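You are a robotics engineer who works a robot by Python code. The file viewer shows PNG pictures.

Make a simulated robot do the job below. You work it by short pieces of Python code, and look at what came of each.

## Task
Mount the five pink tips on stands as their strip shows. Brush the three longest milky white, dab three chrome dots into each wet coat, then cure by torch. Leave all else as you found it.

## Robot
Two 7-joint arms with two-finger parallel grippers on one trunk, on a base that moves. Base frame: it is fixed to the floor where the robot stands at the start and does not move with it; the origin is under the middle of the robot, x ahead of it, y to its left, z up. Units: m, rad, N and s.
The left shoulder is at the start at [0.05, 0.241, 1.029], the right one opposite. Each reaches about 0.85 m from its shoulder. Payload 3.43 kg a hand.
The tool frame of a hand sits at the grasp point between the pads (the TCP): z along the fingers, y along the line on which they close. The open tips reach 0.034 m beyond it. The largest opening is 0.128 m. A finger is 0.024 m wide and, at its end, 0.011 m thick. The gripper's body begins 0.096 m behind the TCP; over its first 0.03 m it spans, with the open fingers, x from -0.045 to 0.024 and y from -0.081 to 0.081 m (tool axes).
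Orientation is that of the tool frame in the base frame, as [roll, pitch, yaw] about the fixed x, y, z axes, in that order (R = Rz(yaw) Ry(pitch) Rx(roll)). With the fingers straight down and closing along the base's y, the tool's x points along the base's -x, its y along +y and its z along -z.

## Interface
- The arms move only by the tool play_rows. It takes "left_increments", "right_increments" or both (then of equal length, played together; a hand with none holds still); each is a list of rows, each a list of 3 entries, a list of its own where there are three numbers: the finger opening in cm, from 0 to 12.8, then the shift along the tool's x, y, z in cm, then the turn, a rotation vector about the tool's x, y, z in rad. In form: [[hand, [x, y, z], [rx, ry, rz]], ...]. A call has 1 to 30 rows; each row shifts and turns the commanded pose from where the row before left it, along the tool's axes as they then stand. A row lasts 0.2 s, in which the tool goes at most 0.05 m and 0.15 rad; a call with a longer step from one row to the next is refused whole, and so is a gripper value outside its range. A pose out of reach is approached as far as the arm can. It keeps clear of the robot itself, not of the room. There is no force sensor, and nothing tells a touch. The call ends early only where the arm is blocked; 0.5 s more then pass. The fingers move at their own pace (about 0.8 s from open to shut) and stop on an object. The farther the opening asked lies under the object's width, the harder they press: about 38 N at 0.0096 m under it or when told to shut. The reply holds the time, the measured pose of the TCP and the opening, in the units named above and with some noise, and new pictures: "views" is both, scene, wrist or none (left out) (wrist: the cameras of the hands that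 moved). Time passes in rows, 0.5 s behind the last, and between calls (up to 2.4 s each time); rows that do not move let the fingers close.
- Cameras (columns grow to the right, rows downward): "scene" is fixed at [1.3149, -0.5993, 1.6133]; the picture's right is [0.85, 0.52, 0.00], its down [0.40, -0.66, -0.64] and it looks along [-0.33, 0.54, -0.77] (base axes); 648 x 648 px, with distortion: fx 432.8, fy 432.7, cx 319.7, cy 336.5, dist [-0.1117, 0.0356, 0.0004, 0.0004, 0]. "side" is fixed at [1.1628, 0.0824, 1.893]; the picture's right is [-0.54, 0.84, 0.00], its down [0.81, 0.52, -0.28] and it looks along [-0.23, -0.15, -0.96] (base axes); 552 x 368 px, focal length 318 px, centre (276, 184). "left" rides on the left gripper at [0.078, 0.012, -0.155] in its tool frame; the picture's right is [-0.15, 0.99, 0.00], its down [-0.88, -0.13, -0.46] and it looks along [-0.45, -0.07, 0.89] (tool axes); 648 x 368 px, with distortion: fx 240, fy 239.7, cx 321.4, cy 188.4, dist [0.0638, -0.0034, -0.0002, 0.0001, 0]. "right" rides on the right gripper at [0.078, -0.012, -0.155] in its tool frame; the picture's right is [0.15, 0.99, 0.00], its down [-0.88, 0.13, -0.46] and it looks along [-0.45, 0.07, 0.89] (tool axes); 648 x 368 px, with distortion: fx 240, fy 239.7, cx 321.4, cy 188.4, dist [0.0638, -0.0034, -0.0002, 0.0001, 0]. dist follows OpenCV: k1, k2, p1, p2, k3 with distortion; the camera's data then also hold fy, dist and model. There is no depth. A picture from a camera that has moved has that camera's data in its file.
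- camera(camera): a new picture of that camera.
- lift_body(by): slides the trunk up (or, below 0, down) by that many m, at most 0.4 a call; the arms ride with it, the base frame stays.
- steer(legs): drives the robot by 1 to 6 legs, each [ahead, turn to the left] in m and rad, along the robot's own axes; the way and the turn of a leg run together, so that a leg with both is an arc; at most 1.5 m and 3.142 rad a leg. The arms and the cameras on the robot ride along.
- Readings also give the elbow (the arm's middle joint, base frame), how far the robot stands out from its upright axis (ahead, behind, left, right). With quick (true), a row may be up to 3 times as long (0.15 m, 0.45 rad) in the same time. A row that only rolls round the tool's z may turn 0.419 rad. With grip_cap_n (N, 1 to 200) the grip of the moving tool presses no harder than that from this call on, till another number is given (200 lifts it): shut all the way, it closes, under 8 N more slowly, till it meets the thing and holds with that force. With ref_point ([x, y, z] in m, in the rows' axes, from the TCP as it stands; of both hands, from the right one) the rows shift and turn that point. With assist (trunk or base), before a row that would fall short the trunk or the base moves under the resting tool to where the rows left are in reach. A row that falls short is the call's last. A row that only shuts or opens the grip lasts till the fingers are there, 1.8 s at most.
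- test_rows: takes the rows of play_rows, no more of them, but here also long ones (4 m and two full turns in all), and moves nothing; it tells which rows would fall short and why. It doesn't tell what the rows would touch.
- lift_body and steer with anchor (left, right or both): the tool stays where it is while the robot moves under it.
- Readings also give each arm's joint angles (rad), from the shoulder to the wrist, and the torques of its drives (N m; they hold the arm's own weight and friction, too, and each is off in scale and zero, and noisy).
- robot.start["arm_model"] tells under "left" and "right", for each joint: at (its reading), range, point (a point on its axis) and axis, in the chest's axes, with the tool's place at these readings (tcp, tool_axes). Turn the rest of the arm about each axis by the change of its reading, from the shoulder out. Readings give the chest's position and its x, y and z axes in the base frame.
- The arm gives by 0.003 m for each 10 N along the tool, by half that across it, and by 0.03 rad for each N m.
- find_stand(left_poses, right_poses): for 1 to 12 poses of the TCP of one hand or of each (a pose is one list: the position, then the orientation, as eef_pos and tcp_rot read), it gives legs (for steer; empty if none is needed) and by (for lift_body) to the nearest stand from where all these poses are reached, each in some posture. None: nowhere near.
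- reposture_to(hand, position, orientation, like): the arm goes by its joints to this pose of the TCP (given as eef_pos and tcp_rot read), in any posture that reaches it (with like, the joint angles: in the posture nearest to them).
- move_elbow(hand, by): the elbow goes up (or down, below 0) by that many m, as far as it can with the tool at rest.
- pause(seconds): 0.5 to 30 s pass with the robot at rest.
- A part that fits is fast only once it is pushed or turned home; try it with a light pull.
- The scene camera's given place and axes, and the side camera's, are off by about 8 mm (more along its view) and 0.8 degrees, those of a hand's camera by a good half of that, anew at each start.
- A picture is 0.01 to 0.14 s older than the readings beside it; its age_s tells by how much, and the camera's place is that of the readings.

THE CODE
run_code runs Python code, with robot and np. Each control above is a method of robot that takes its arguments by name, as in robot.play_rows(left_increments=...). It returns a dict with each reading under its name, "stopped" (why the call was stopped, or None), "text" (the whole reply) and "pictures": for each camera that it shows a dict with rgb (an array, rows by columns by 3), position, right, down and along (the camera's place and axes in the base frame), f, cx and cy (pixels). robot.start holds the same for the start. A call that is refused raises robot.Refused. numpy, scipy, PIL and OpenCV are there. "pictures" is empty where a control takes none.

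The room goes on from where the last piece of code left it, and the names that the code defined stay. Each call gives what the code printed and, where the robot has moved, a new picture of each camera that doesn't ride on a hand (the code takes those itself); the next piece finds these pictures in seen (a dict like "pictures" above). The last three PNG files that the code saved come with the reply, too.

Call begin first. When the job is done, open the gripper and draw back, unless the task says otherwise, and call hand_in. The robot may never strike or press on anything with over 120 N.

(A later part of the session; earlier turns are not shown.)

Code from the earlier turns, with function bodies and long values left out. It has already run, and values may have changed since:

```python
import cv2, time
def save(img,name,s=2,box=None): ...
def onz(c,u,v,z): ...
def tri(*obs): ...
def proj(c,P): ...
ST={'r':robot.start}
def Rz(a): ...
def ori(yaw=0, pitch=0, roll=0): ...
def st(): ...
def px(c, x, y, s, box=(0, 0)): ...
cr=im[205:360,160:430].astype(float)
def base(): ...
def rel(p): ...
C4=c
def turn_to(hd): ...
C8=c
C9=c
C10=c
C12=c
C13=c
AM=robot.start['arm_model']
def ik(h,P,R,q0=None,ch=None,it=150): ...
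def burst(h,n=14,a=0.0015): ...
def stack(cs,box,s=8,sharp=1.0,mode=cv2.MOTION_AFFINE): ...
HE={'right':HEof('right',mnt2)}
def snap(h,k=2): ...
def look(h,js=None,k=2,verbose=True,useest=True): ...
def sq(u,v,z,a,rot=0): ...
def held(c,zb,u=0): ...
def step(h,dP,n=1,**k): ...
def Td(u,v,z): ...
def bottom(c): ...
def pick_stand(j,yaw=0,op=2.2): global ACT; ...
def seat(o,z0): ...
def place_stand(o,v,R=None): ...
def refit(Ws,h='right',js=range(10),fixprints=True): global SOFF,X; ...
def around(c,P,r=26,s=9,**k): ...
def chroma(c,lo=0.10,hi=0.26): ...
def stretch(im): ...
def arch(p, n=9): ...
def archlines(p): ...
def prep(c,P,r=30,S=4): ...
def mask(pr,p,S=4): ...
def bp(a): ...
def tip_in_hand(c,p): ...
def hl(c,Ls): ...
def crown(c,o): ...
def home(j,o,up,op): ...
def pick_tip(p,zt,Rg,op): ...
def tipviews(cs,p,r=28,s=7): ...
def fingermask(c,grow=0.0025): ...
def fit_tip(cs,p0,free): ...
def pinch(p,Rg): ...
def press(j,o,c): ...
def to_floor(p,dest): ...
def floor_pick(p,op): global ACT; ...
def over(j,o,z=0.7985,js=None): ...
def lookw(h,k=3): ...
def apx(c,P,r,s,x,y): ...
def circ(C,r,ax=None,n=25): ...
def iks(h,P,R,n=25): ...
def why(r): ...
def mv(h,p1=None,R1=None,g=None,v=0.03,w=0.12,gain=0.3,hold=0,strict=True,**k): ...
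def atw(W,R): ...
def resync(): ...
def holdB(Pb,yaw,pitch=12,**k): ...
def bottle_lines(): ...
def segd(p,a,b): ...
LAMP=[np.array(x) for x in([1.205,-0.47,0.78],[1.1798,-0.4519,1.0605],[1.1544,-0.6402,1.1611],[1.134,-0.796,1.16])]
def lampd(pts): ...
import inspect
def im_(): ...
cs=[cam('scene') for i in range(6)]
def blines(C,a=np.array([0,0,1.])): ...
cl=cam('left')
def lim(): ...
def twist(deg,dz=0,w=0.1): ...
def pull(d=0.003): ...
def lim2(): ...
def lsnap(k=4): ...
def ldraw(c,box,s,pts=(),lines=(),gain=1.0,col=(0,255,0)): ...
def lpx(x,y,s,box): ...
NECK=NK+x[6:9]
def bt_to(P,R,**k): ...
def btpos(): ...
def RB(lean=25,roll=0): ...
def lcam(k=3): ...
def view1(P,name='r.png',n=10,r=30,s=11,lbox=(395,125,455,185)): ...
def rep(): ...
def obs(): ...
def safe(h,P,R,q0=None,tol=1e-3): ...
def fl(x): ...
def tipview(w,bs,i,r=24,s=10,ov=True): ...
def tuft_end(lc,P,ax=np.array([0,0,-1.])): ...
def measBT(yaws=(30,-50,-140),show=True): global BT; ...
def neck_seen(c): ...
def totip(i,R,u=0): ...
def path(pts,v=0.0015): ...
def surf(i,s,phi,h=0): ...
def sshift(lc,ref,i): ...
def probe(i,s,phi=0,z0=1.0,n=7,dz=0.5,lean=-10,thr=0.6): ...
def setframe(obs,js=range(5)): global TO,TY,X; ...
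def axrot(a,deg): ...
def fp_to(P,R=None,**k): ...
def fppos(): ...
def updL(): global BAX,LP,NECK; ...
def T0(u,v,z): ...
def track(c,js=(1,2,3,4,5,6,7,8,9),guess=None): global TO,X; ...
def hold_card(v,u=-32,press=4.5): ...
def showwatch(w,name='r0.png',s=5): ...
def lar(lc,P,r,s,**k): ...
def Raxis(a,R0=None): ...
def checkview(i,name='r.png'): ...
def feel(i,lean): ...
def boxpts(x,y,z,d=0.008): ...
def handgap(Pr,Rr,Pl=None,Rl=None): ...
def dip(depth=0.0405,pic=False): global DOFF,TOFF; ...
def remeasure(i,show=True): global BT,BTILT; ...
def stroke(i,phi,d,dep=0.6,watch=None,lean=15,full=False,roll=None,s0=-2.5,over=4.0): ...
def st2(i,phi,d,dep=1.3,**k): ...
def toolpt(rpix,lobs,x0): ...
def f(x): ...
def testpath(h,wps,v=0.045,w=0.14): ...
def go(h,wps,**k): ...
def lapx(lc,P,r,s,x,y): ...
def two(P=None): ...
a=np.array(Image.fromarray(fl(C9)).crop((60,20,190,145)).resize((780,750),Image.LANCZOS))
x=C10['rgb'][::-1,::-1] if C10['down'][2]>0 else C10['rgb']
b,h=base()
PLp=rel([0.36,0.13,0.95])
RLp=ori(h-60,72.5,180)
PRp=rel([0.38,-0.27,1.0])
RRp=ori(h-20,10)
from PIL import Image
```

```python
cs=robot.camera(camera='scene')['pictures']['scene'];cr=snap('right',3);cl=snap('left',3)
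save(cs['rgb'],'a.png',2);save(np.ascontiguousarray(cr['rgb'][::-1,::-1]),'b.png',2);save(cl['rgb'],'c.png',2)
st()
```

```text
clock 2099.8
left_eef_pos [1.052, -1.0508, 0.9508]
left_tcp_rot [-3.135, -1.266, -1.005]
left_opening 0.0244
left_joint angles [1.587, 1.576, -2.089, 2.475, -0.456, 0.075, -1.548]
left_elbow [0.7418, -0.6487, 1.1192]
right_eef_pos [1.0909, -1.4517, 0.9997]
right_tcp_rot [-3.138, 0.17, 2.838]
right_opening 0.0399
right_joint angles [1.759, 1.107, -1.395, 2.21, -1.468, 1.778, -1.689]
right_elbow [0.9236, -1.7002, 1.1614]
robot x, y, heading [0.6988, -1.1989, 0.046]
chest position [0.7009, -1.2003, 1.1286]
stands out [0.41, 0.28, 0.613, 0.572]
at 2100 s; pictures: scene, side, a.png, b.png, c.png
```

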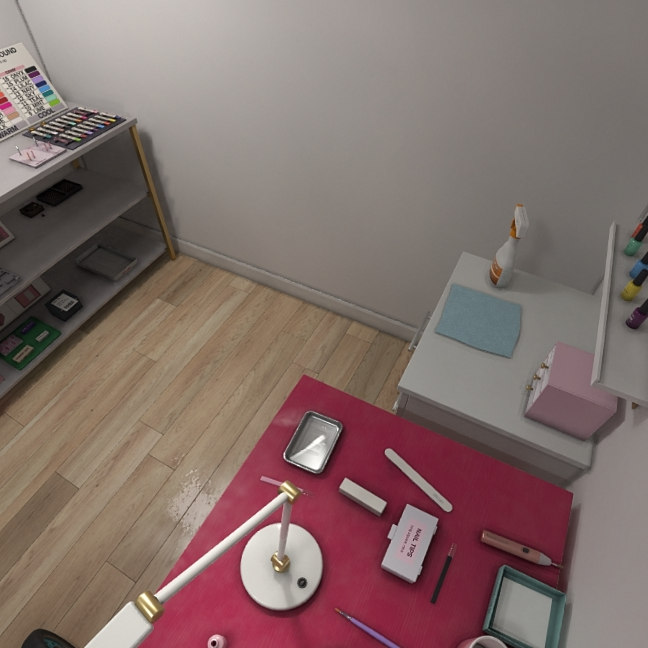

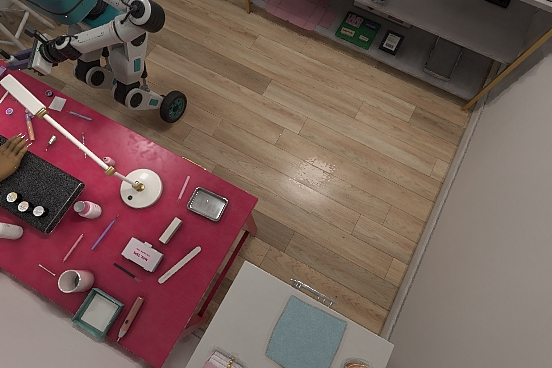

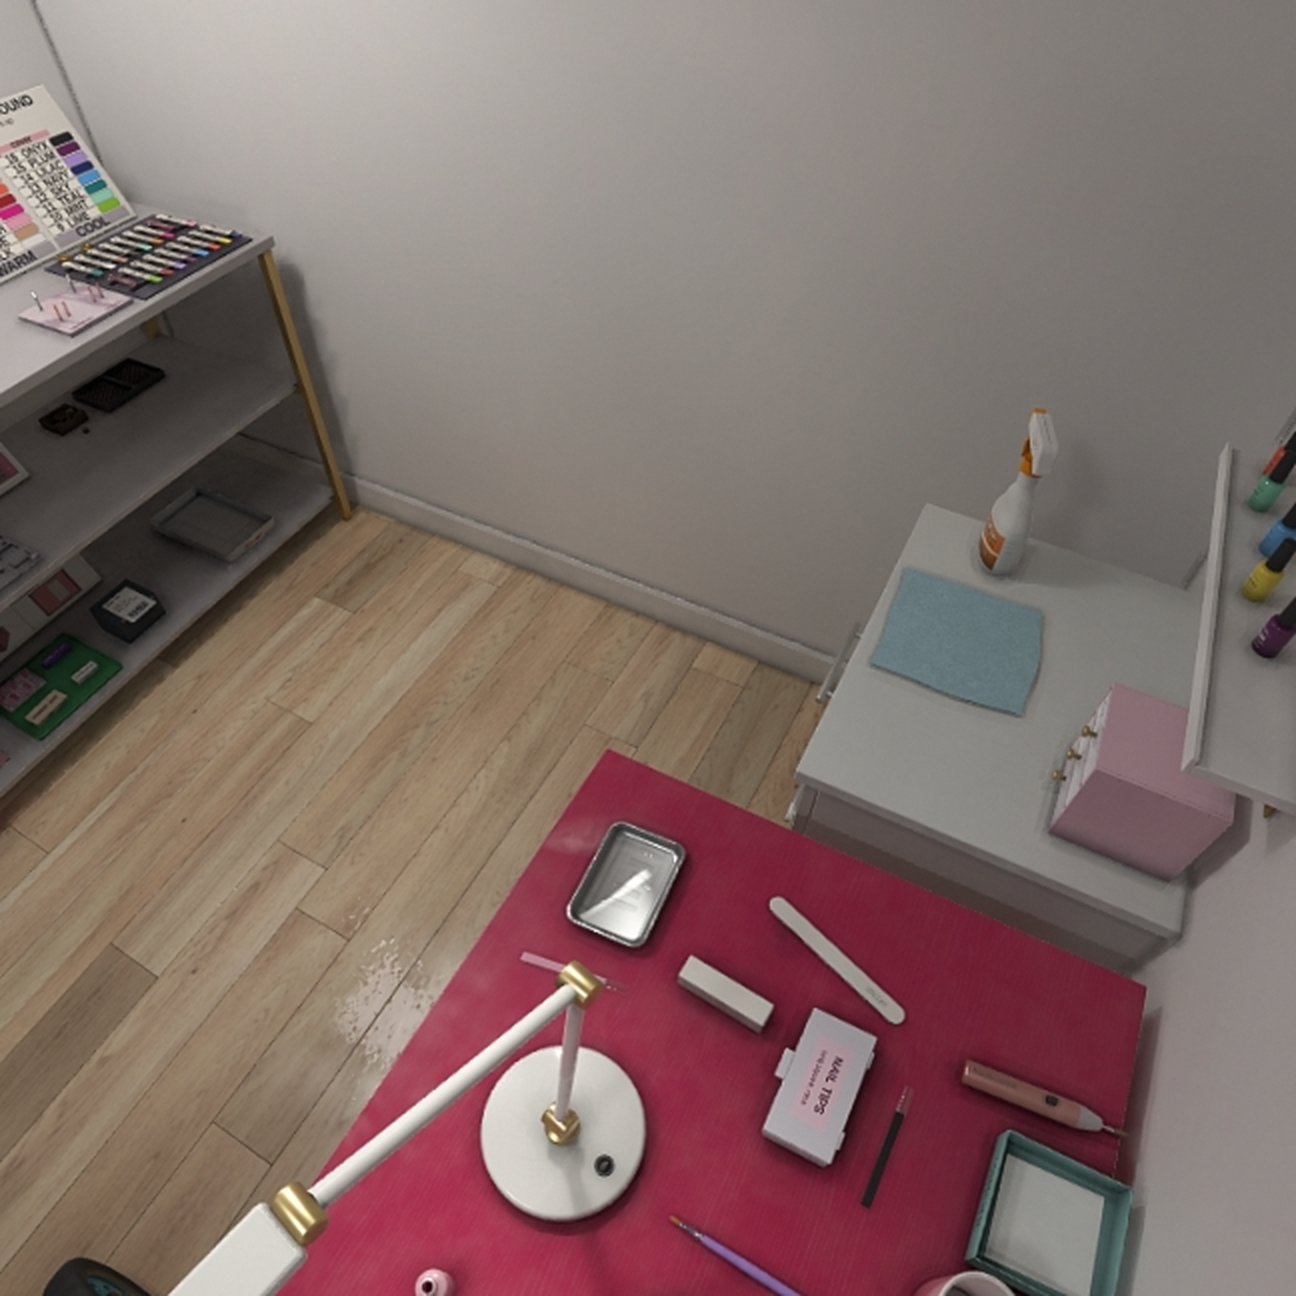

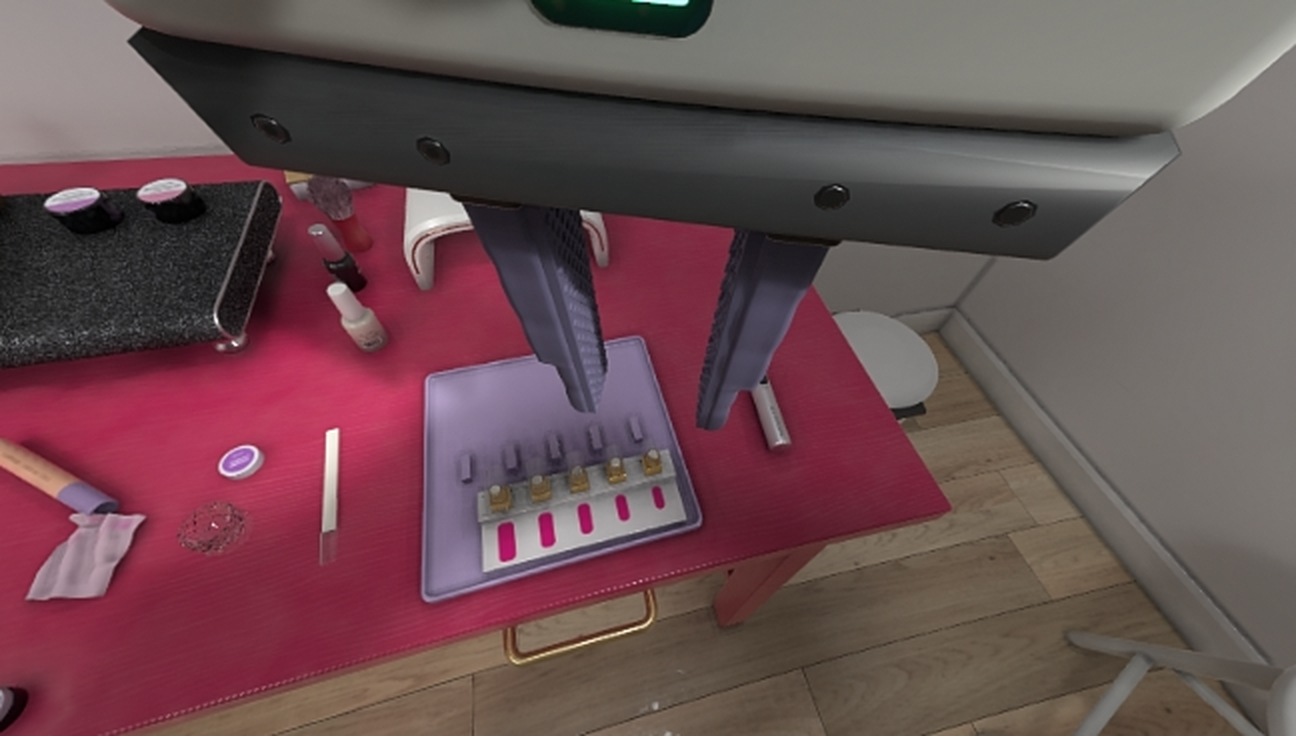

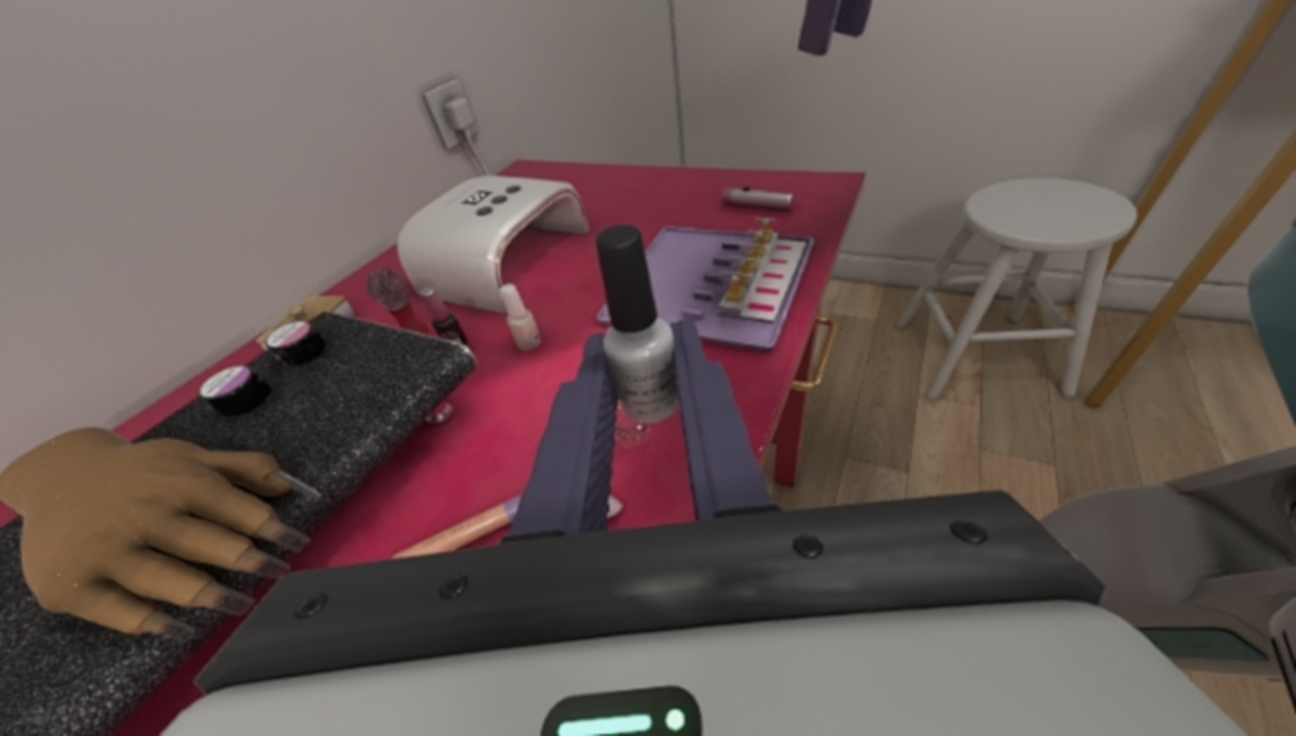

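```python
cs=[robot.camera(camera='scene')['pictures']['scene']['rgb'] for i in range(8)]
m=np.mean(cs,0).astype(np.uint8)
save(np.ascontiguousarray(np.rot90(m[495:595,365:455],1)),'a.png',9)
turn_to(34);resync();print(base());st()
c=snap('right',3);save(np.ascontiguousarray(c['rgb'][::-1,::-1]),'b.png',2)
```

```text
(array([ 0.7005, -1.2032,  0.    ]), np.float64(34.148284589797065))
clock 2101.8
left_eef_pos [0.9204, -0.8889, 0.9507]
left_tcp_rot [-3.133, -1.267, -0.453]
left_opening 0.0244
left_joint angles [1.588, 1.576, -2.093, 2.475, -0.428, 0.075, -1.58]
left_elbow [0.4441, -0.7056, 1.1187]
right_eef_pos [1.1634, -1.2089, 0.9998]
right_tcp_rot [-3.14, 0.171, -2.891]
right_opening 0.0399
right_joint angles [1.758, 1.105, -1.393, 2.213, -1.468, 1.78, -1.688]
right_elbow [1.1527, -1.5078, 1.1602]
robot x, y, heading [0.7005, -1.2032, 0.596]
chest position [0.7009, -1.2004, 1.1286]
stands out [0.41, 0.28, 0.613, 0.572]
at 2102 s; pictures: scene, side, a.png, b.png
```

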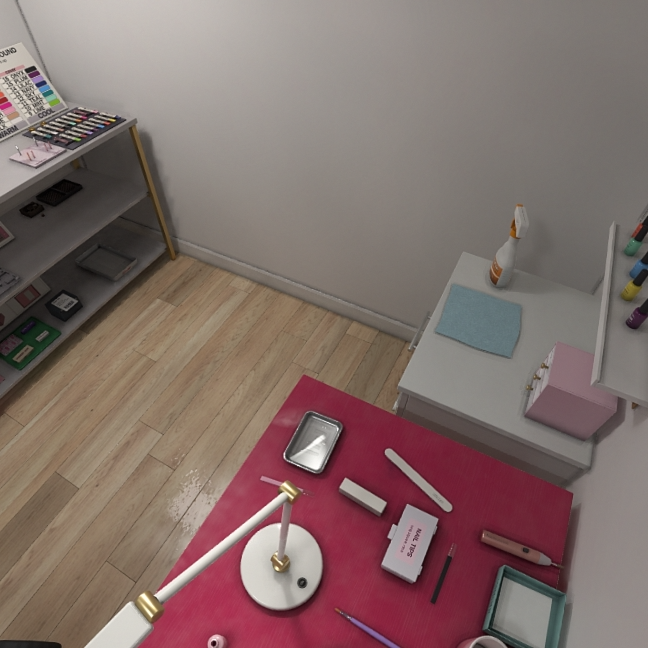

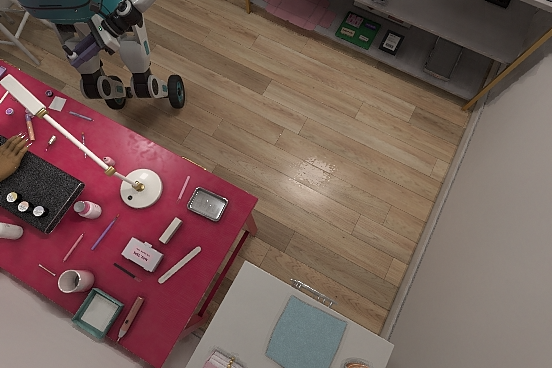

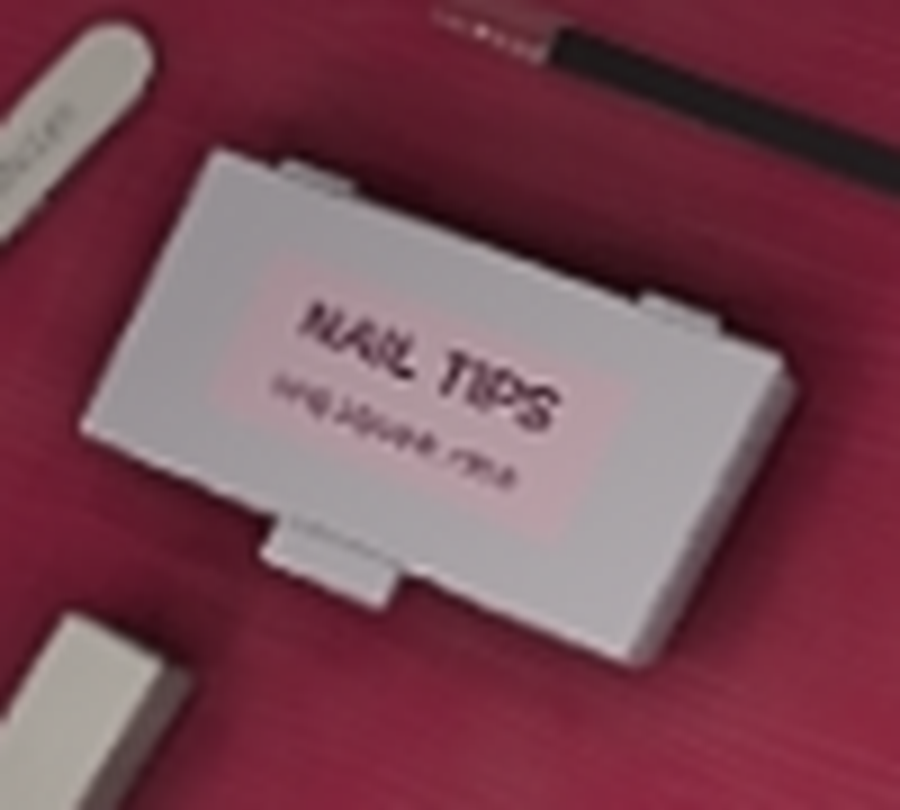

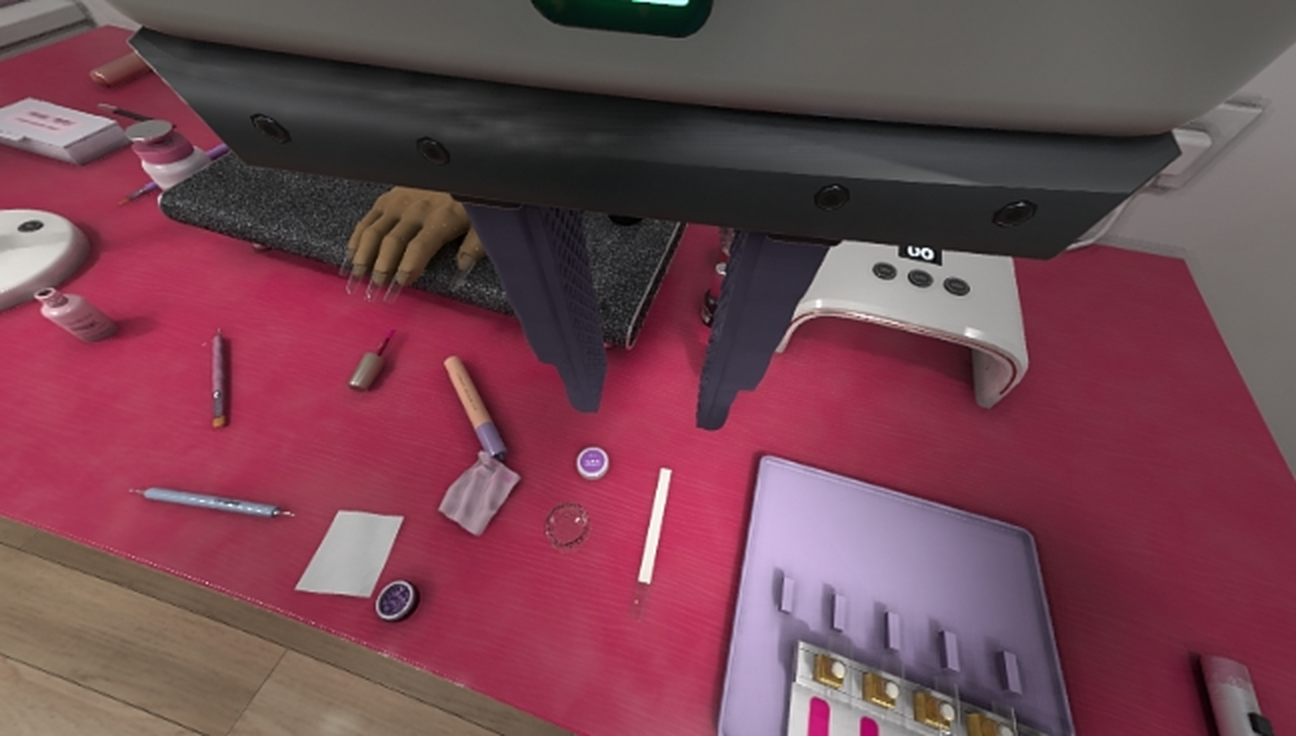

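```python
for P,R in [((1.36,-1.02,0.97),ori(10,20)),((1.40,-0.87,0.97),ori(28,25)),((1.42,-0.80,0.97),ori(30,30))]:
    q,e,pts=ik('right',P,R);print(P,q.round(2),round(e,4),round(lampd(pts),3),pts[3].round(2),pts[5].round(2))
print(testpath('right',[((1.36,-1.02,1.0),ori(15,15))]))
```

```text
(1.36, -1.02, 0.97) [ 1.66  0.47 -1.52  1.18 -1.85  1.54 -2.03] 0.0 0.281 [ 1.18 -1.32  1.16] [ 1.28 -1.03  1.19]
(1.4, -0.87, 0.97) [ 1.65 -0.03 -1.57  0.37 -1.76  1.25 -2.61] 0.0201 0.212 [ 1.08 -1.14  1.15] [ 1.3  -0.93  1.18]
(1.42, -0.8, 0.97) [ 1.64 -0.06 -1.7   0.42 -1.72  1.05 -2.52] 0.0568 0.183 [ 1.08 -1.14  1.14] [ 1.28 -0.91  1.16]
True
at 2102 s; pictures: scene, side
```

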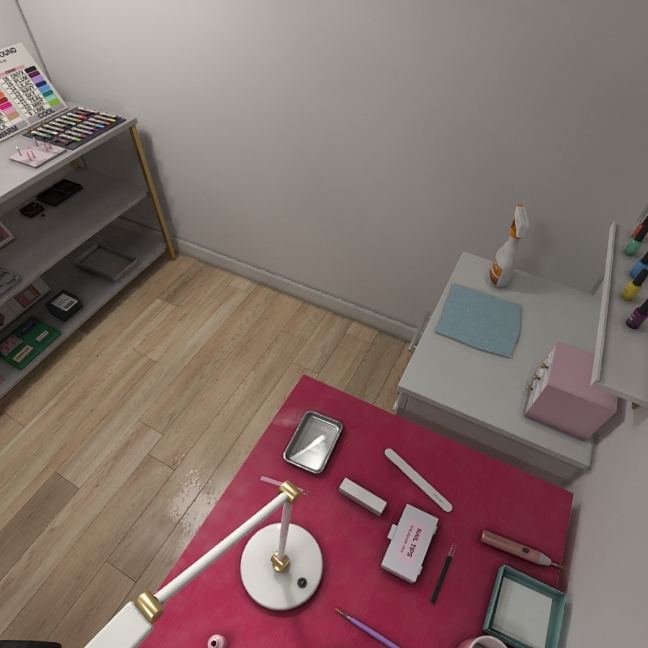

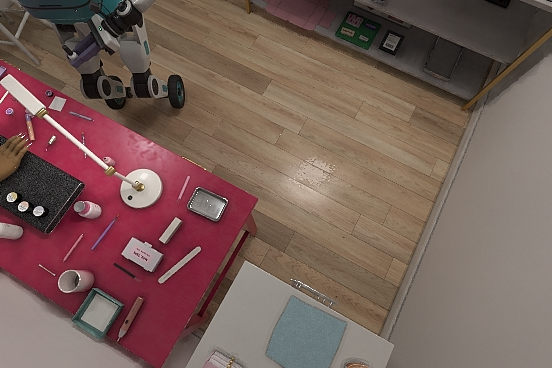

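```python
go('right',[((1.33,-1.06,1.0),ori(12,15)),((1.44,-1.0,0.945),ori(15,28))],v=0.035,hold=1)
cs=burst('right',12);c=cs[-1]
save(np.ascontiguousarray(c['rgb'][::-1,::-1]),'b.png',2)
def stk(cs,P,r=30,s=8,**k):
    u,v=proj(cs[-1],np.array(P,float));x=int(np.clip(647-u,r,647-r));y=int(np.clip(367-v,r,367-r));return stack(cs,(x-r,y-r,x+r,y+r),s,**k)
save(np.hstack([stk(cs,p) for p in [(1.436,-1.006,0.845),(1.448,-1.065,0.845)]]),'a.png',1)
save(np.hstack([stk(cs,p) for p in [(1.42,-0.69,0.845),(1.44,-0.748,0.845),(1.44,-0.805,0.845)]]),'c.png',1)
```

```text
at 2112 s; pictures: scene, side, b.png, a.png, c.png
```

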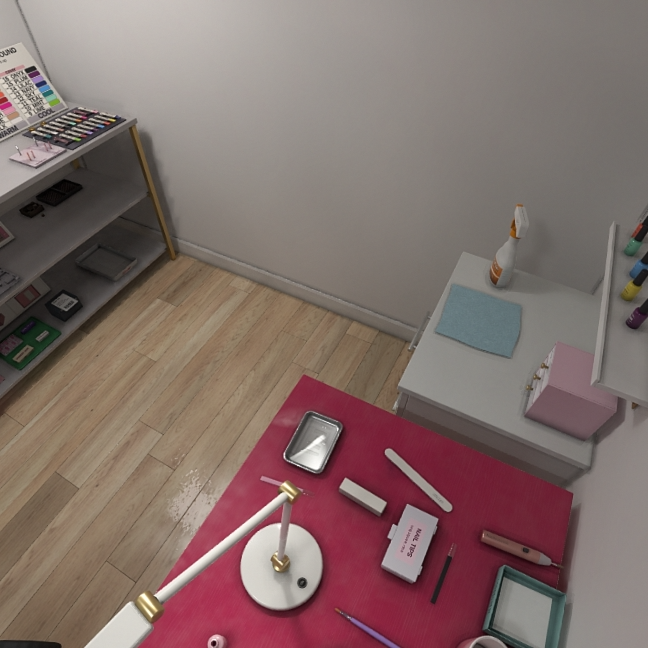

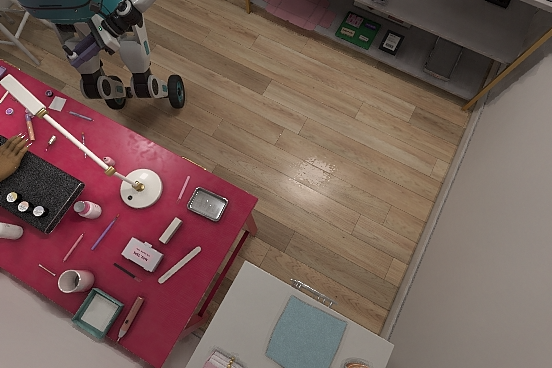

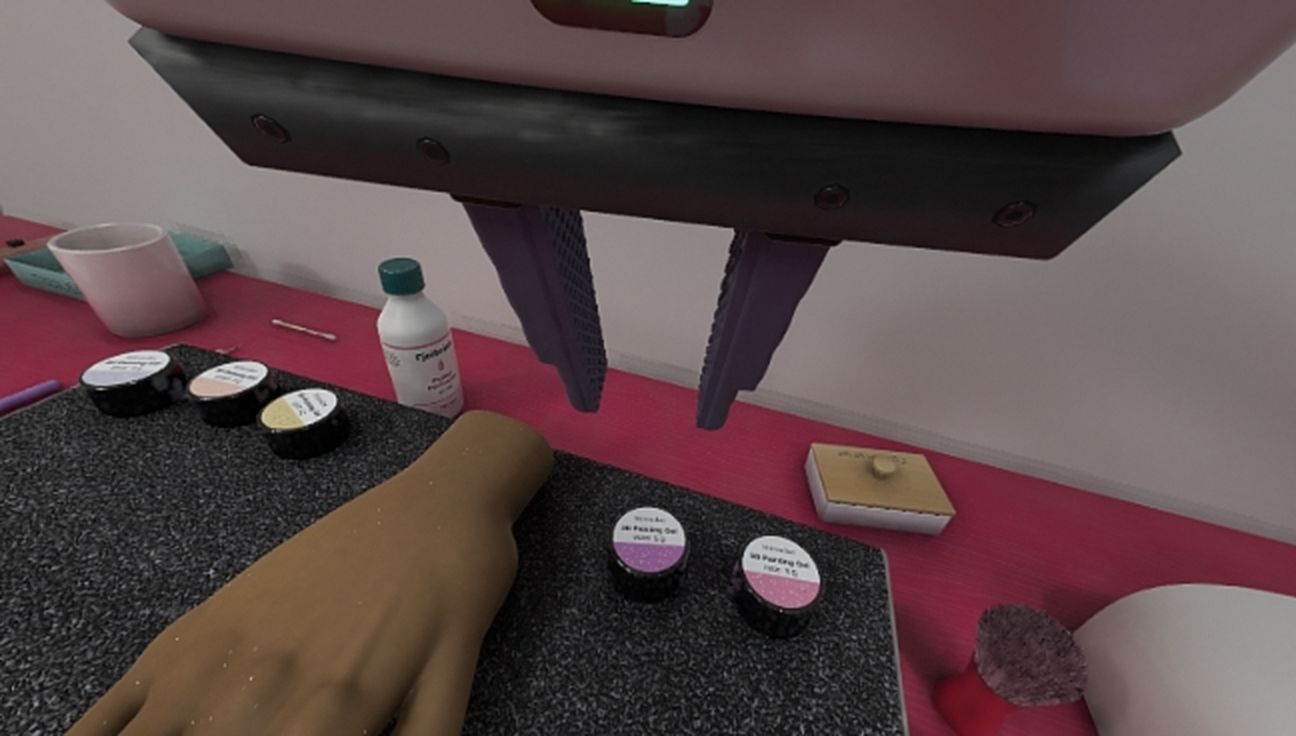

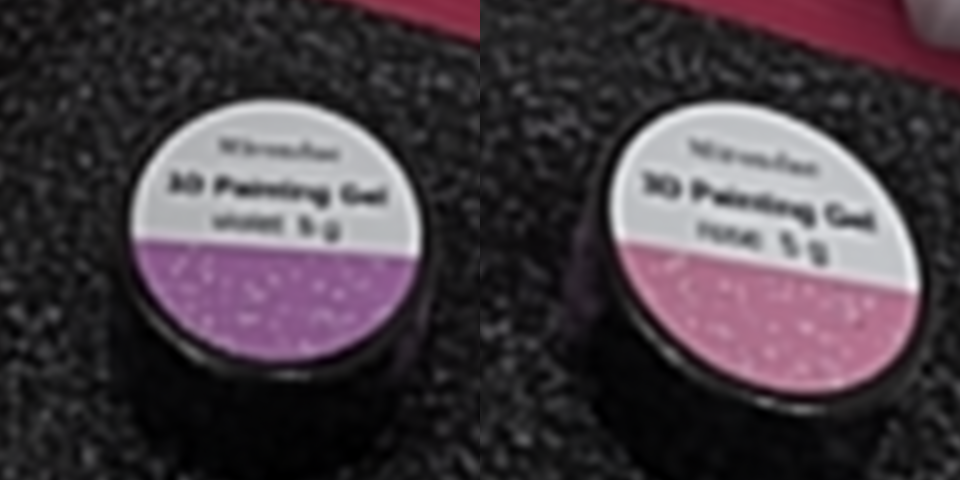

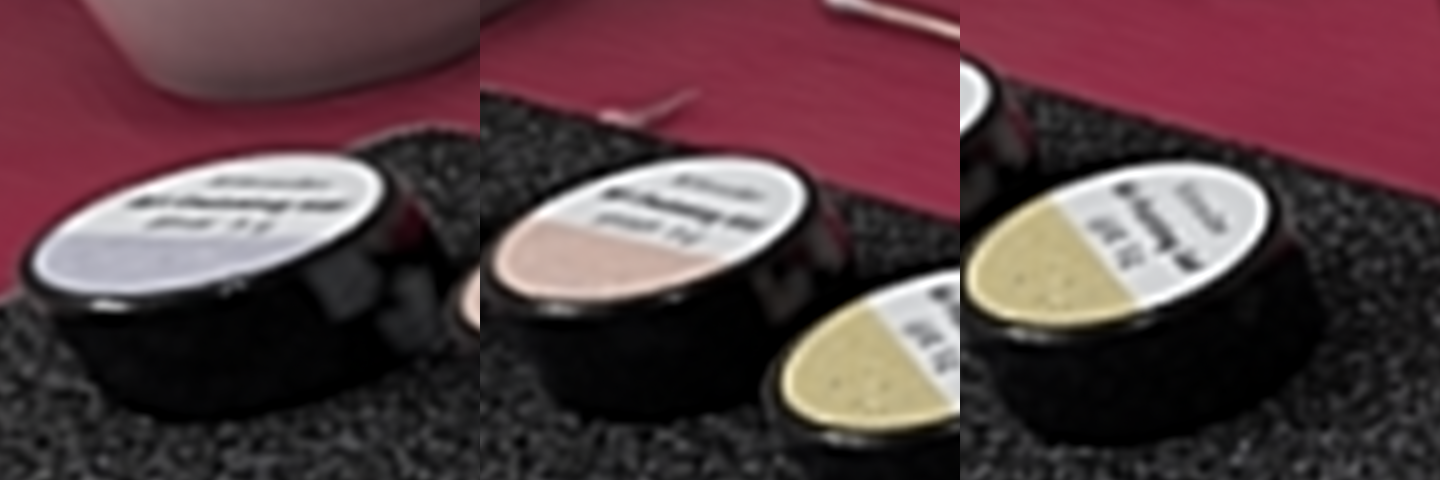

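```python
go('right',[((1.40,-1.12,0.96),ori(-15,30)),((1.42,-1.19,0.90),ori(-25,40))],v=0.035,hold=1)
cs=burst('right',12);c=cs[-1]
save(np.ascontiguousarray(c['rgb'][::-1,::-1]),'b.png',2)
save(np.hstack([stk(cs,p,50,6) for p in [(1.42,-1.2,0.78),(1.33,-1.2175,0.78)]]),'a.png',1)
```

```text
at 2121 s; pictures: scene, side, b.png, a.png
```

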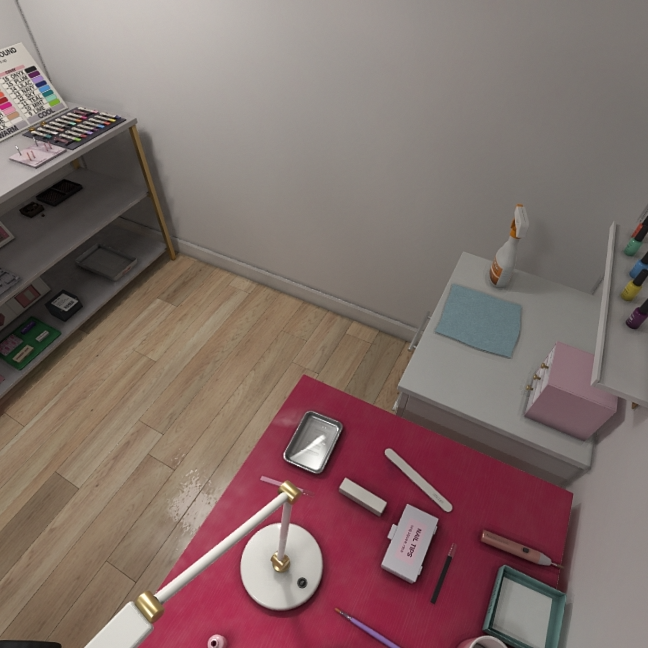

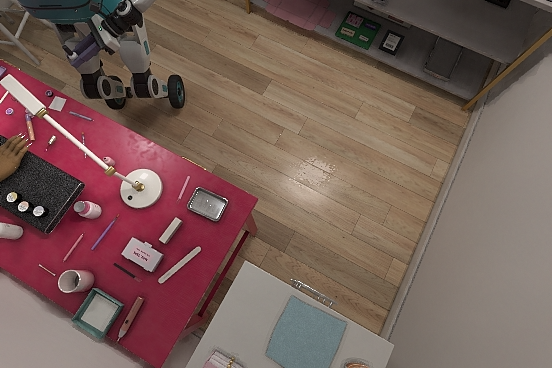

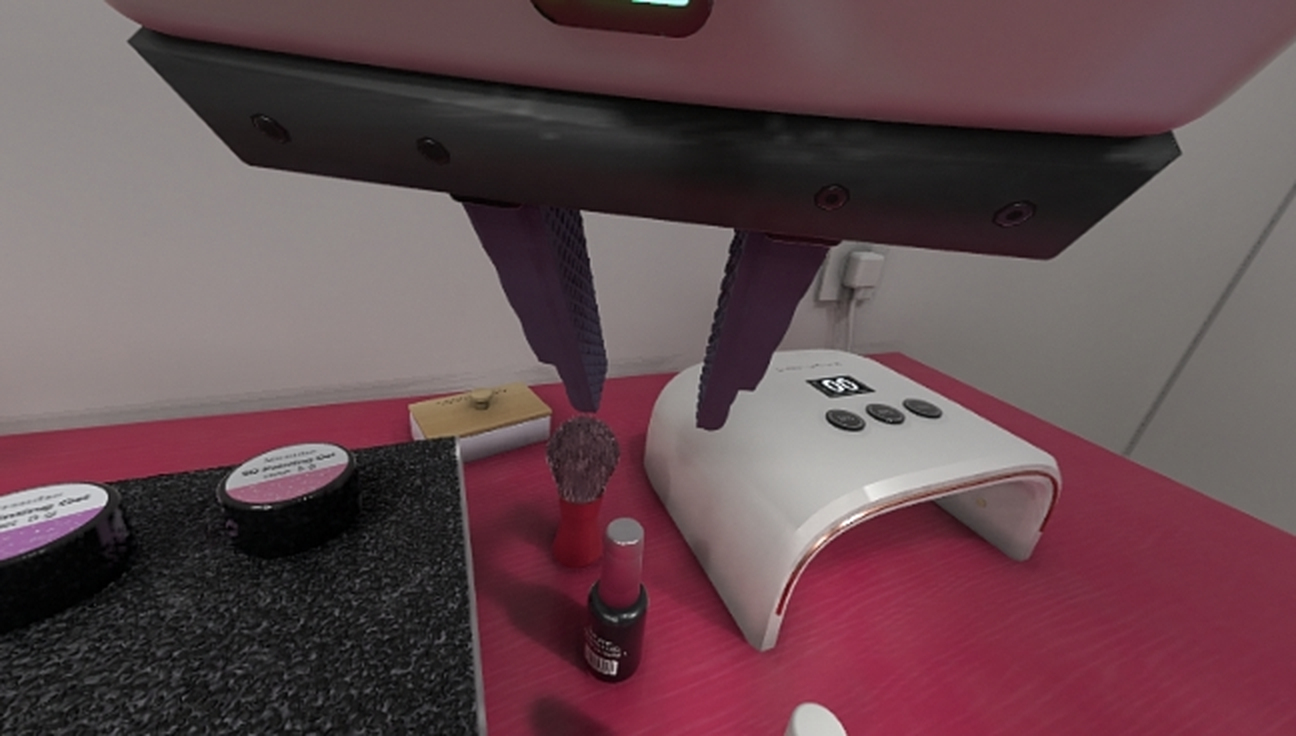

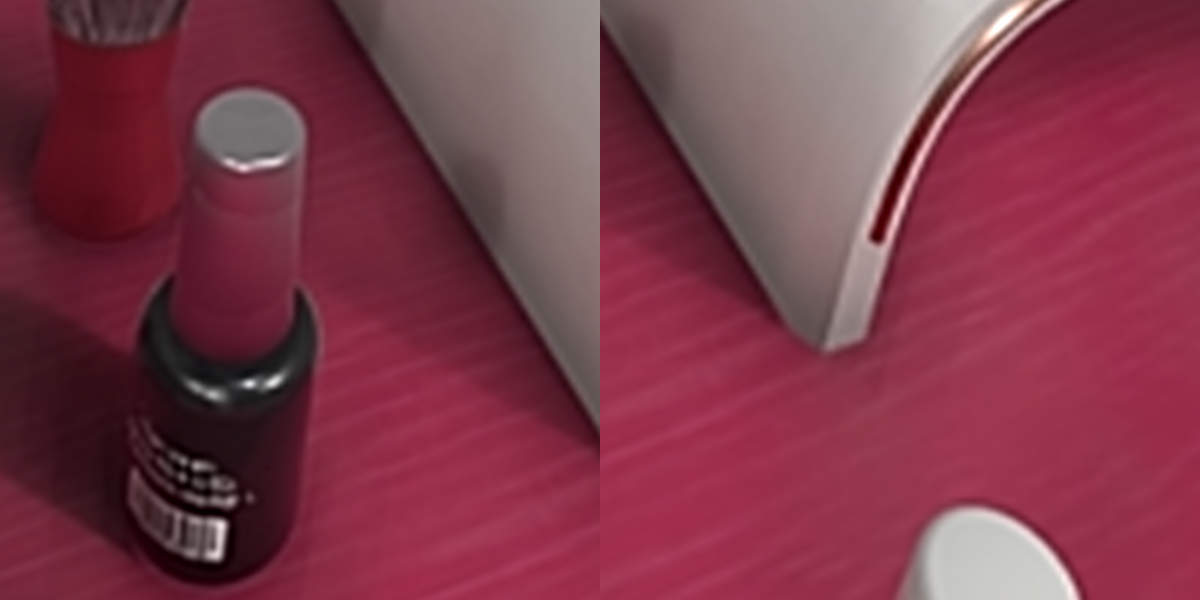

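```python
go('right',[((1.38,-1.16,0.98),ori(-10,25)),((1.2,-1.12,1.0),ori(10,10))],v=0.035,hold=1)
import linecache
ks=[k for k in linecache.cache if k.startswith('code')];print(len(ks))
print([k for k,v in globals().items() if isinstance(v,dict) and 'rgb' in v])
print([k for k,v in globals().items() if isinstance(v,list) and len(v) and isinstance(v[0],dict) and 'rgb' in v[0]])
```

```text
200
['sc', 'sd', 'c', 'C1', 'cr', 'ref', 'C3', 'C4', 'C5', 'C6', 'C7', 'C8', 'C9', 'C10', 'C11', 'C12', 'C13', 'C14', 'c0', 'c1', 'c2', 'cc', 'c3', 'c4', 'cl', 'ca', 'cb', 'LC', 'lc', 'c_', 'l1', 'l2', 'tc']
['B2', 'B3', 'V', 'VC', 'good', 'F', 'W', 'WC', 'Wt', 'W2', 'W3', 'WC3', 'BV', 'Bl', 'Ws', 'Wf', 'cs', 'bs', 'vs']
at 2124 s; pictures: scene, side
```

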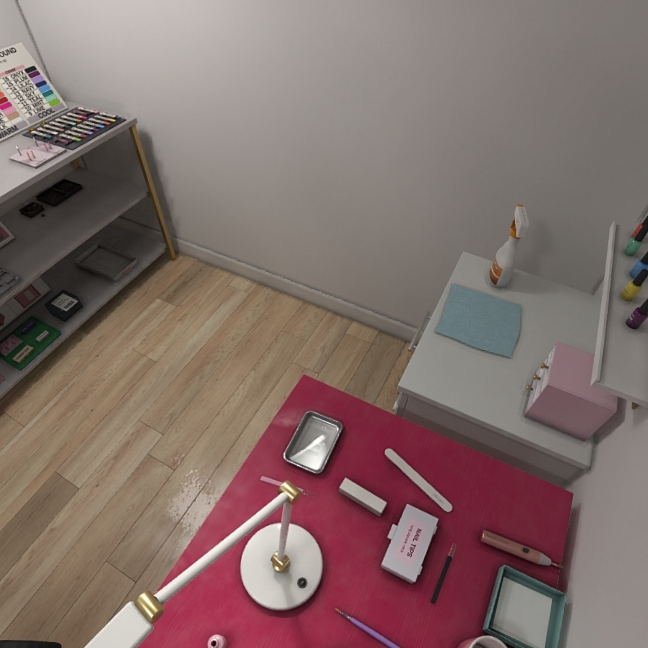

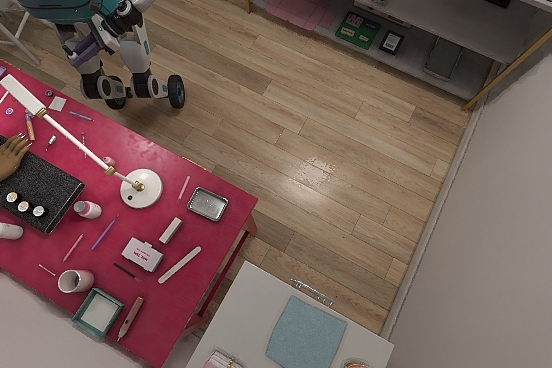

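```python
save(np.ascontiguousarray(C8['rgb'][::-1,::-1]),'a.png',6,(220,130,420,300))
save(np.ascontiguousarray(C9['rgb'][::-1,::-1]),'b.png',2.2)
save(np.ascontiguousarray(C13['rgb'][::-1,::-1]),'c.png',2.2)
```

```text
at 2124 s; pictures: a.png, b.png, c.png
```

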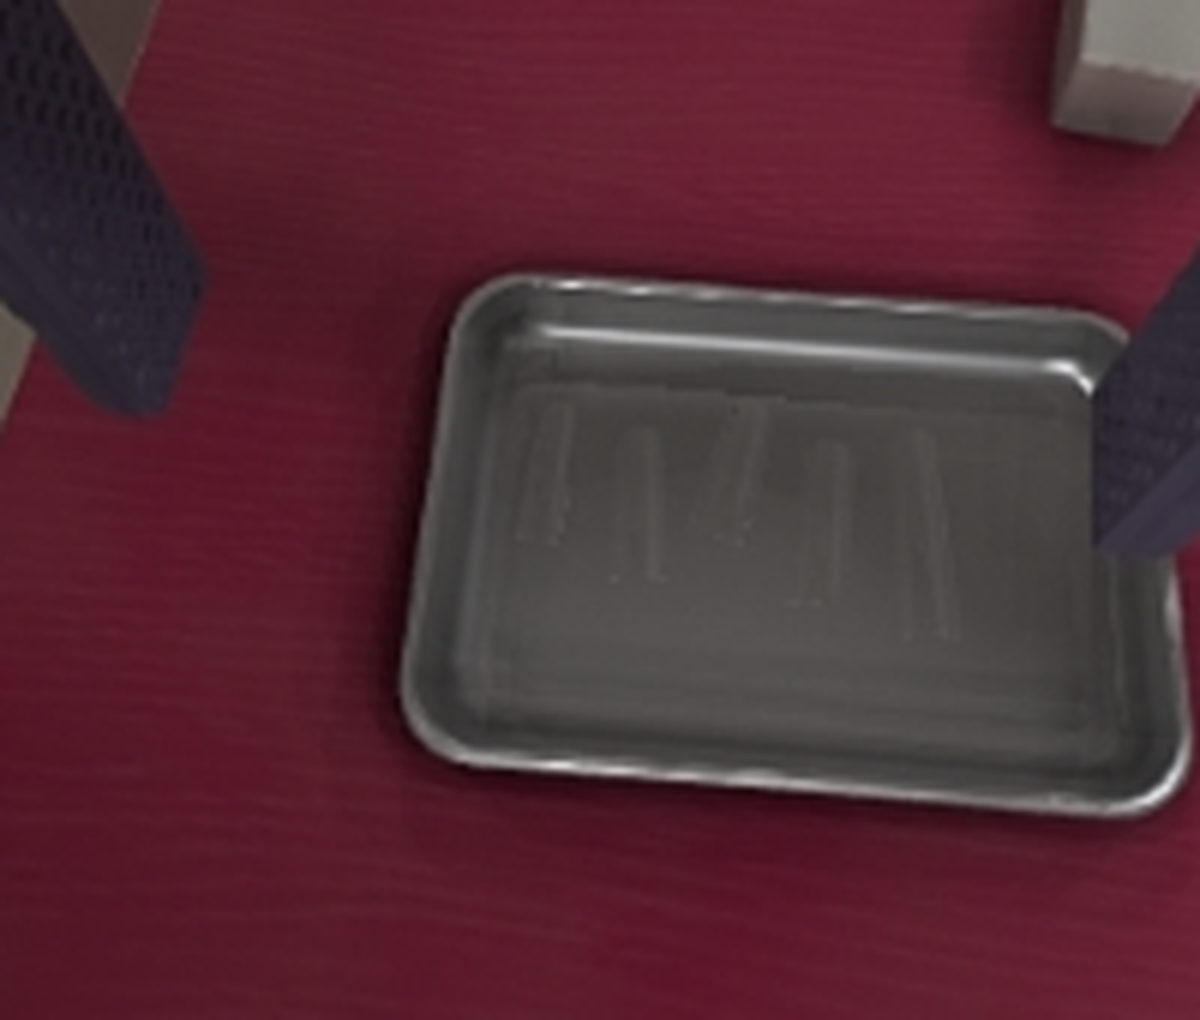

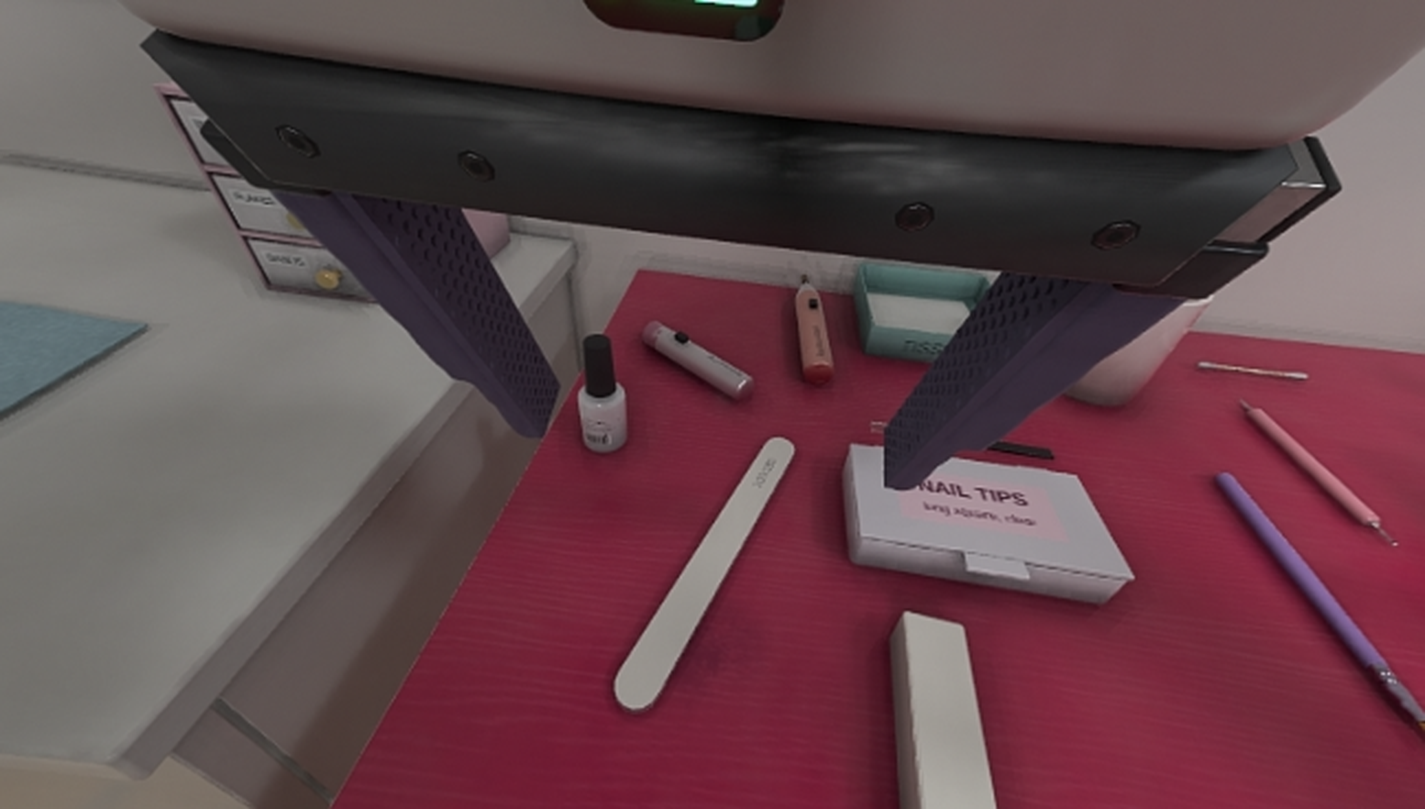

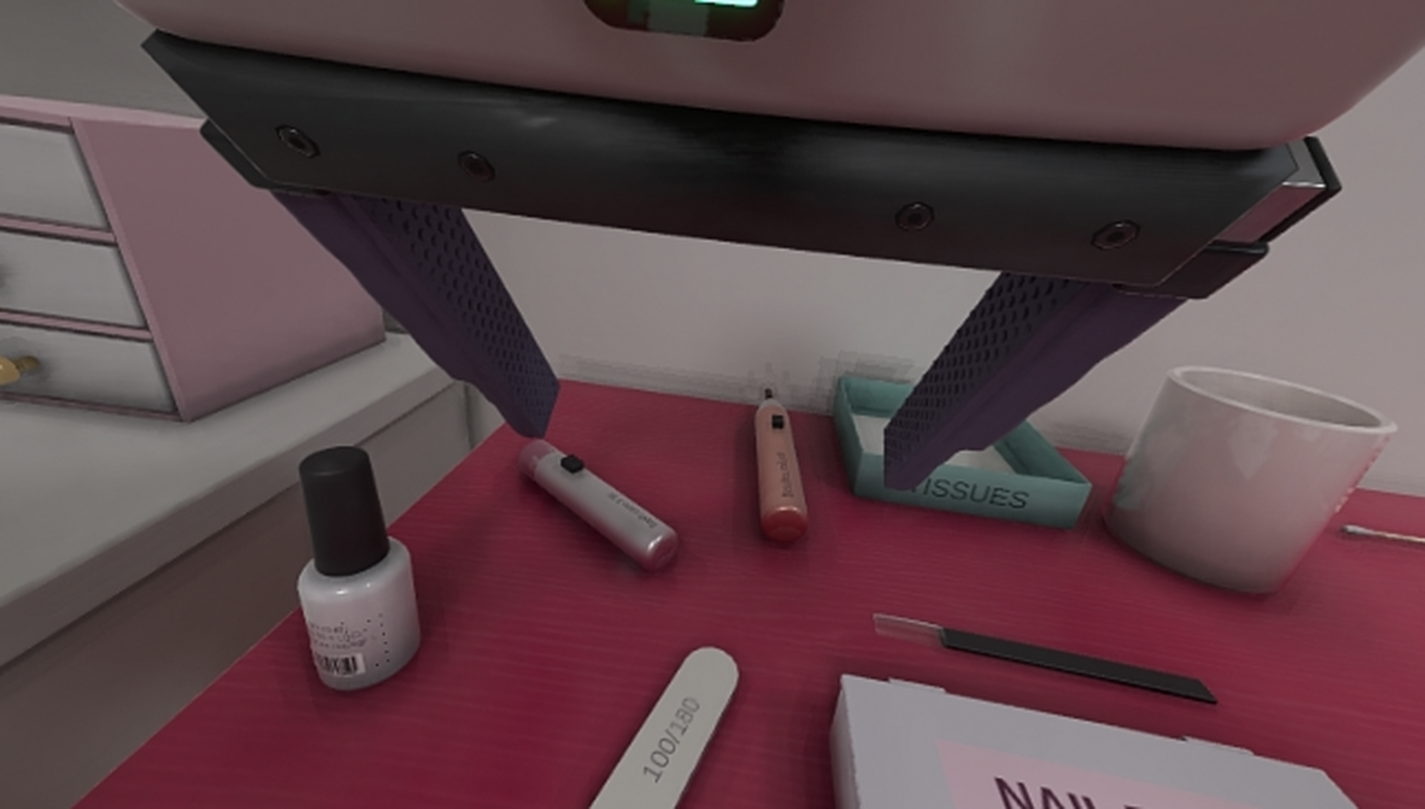

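```python
cA=cs[-1]
DK=tri((cA,)+px(cA,625,531,2),(cr,)+px(cr,317,231,2));print(DK)
print('lamp foot',tri((cA,)+px(cA,765,648,2),(cr,)+px(cr,425,288,2)),onz(cA,*px(cA,765,648,2),0.75),onz(cA,*px(cA,645,455,2),0.75),onz(cA,*px(cA,1030,560,2),0.75))
print('dust brush',onz(cA,*px(cA,580,555,2),0.75))
for yaw in(100,115,127):
  for pit in (25,40):
    R=ori(yaw,pit);cam=DK[0]*[1,1,0]+Rz(yaw)@np.array([-0.19,0,0])+[0,0,0.97 if pit==40 else 1.01];P=cam-R@HE['right'][0]
    q0=np.array(ST['r']['right_joint angles']);q0[6]=2.5
    q,e,pts=ik('right',P,R,q0);print(yaw,pit,P.round(3),q.round(2),round(e,4),pts[3].round(2))
print(AM['right']['range'],ST['r']['right_joint angles'])
```

```text
(array([ 1.412 , -1.1851,  0.8245]), [0.0005, 0.0005])
lamp foot (array([ 1.3992, -1.2576,  0.7517]), [0.0005, 0.0005]) [ 1.3996 -1.2582  0.75  ] [ 1.5611 -1.2485  0.75  ] [ 1.4133 -1.4561  0.75  ]
dust brush [ 1.4753 -1.1818  0.75  ]
100 25 [ 1.41  -1.239  0.901] [ 1.44  1.03 -1.39  1.03 -1.26  1.42  1.95] 0.0 [ 1.17 -1.49  1.11]
100 40 [ 1.406 -1.216  0.9  ] [ 1.33  1.05 -1.33  0.98 -1.01  1.33  1.81] 0.0 [ 1.16 -1.49  1.09]
115 25 [ 1.424 -1.238  0.901] [ 1.48  0.84 -1.39  0.65 -1.26  1.6   1.55] 0.0 [ 1.18 -1.43  1.11]
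115 40 [ 1.414 -1.216  0.9  ] [ 1.41  0.78 -1.34  0.46 -1.04  1.65  1.41] 0.0 [ 1.18 -1.41  1.1 ]
127 25 [ 1.435 -1.234  0.901] [ 1.49  0.65 -1.26  0.32 -1.44  1.75  1.22] 0.019 [ 1.18 -1.33  1.13]
127 40 [ 1.42  -1.215  0.9  ] [ 1.39  0.7  -1.01  0.36 -1.39  1.84  1.25] 0.0244 [ 1.19 -1.35  1.11]
[[-1.15192, 2.96706], [-0.40143, 2.56563], [-2.56563, 2.56563], [0.03491, 2.51327], [-2.86234, 2.86234], [-2.00713, 2.00713], [-3.00197, 3.00197]] [1.74, 0.806, -1.442, 1.899, -1.55, 1.765, -1.63]
at 2124 s; pictures: none, as the robot has not moved
```

```python
mv('right',(1.26,-1.22,1.0),ori(-90,0),v=0.035,w=0.14)
mv('right',(1.30,-1.24,1.0),ori(-180,0),v=0.035,w=0.14)
mv('right',(1.32,-1.24,0.99),ori(-250,10),v=0.035,w=0.14)
go('right',[((1.40,-1.22,0.95),ori(-252,35)),((1.41,-1.216,0.90),ori(-252,40))],v=0.025,hold=1)
cs=burst('right',14);c=cs[-1]
save(np.ascontiguousarray(c['rgb'][::-1,::-1]),'b.png',2)
save(np.hstack([stk(cs,p,36,10) for p in [(1.412,-1.185,0.78),(1.33,-1.2175,0.78)]]),'a.png',1)
```

```text
at 2141 s; pictures: scene, side, b.png, a.png
```

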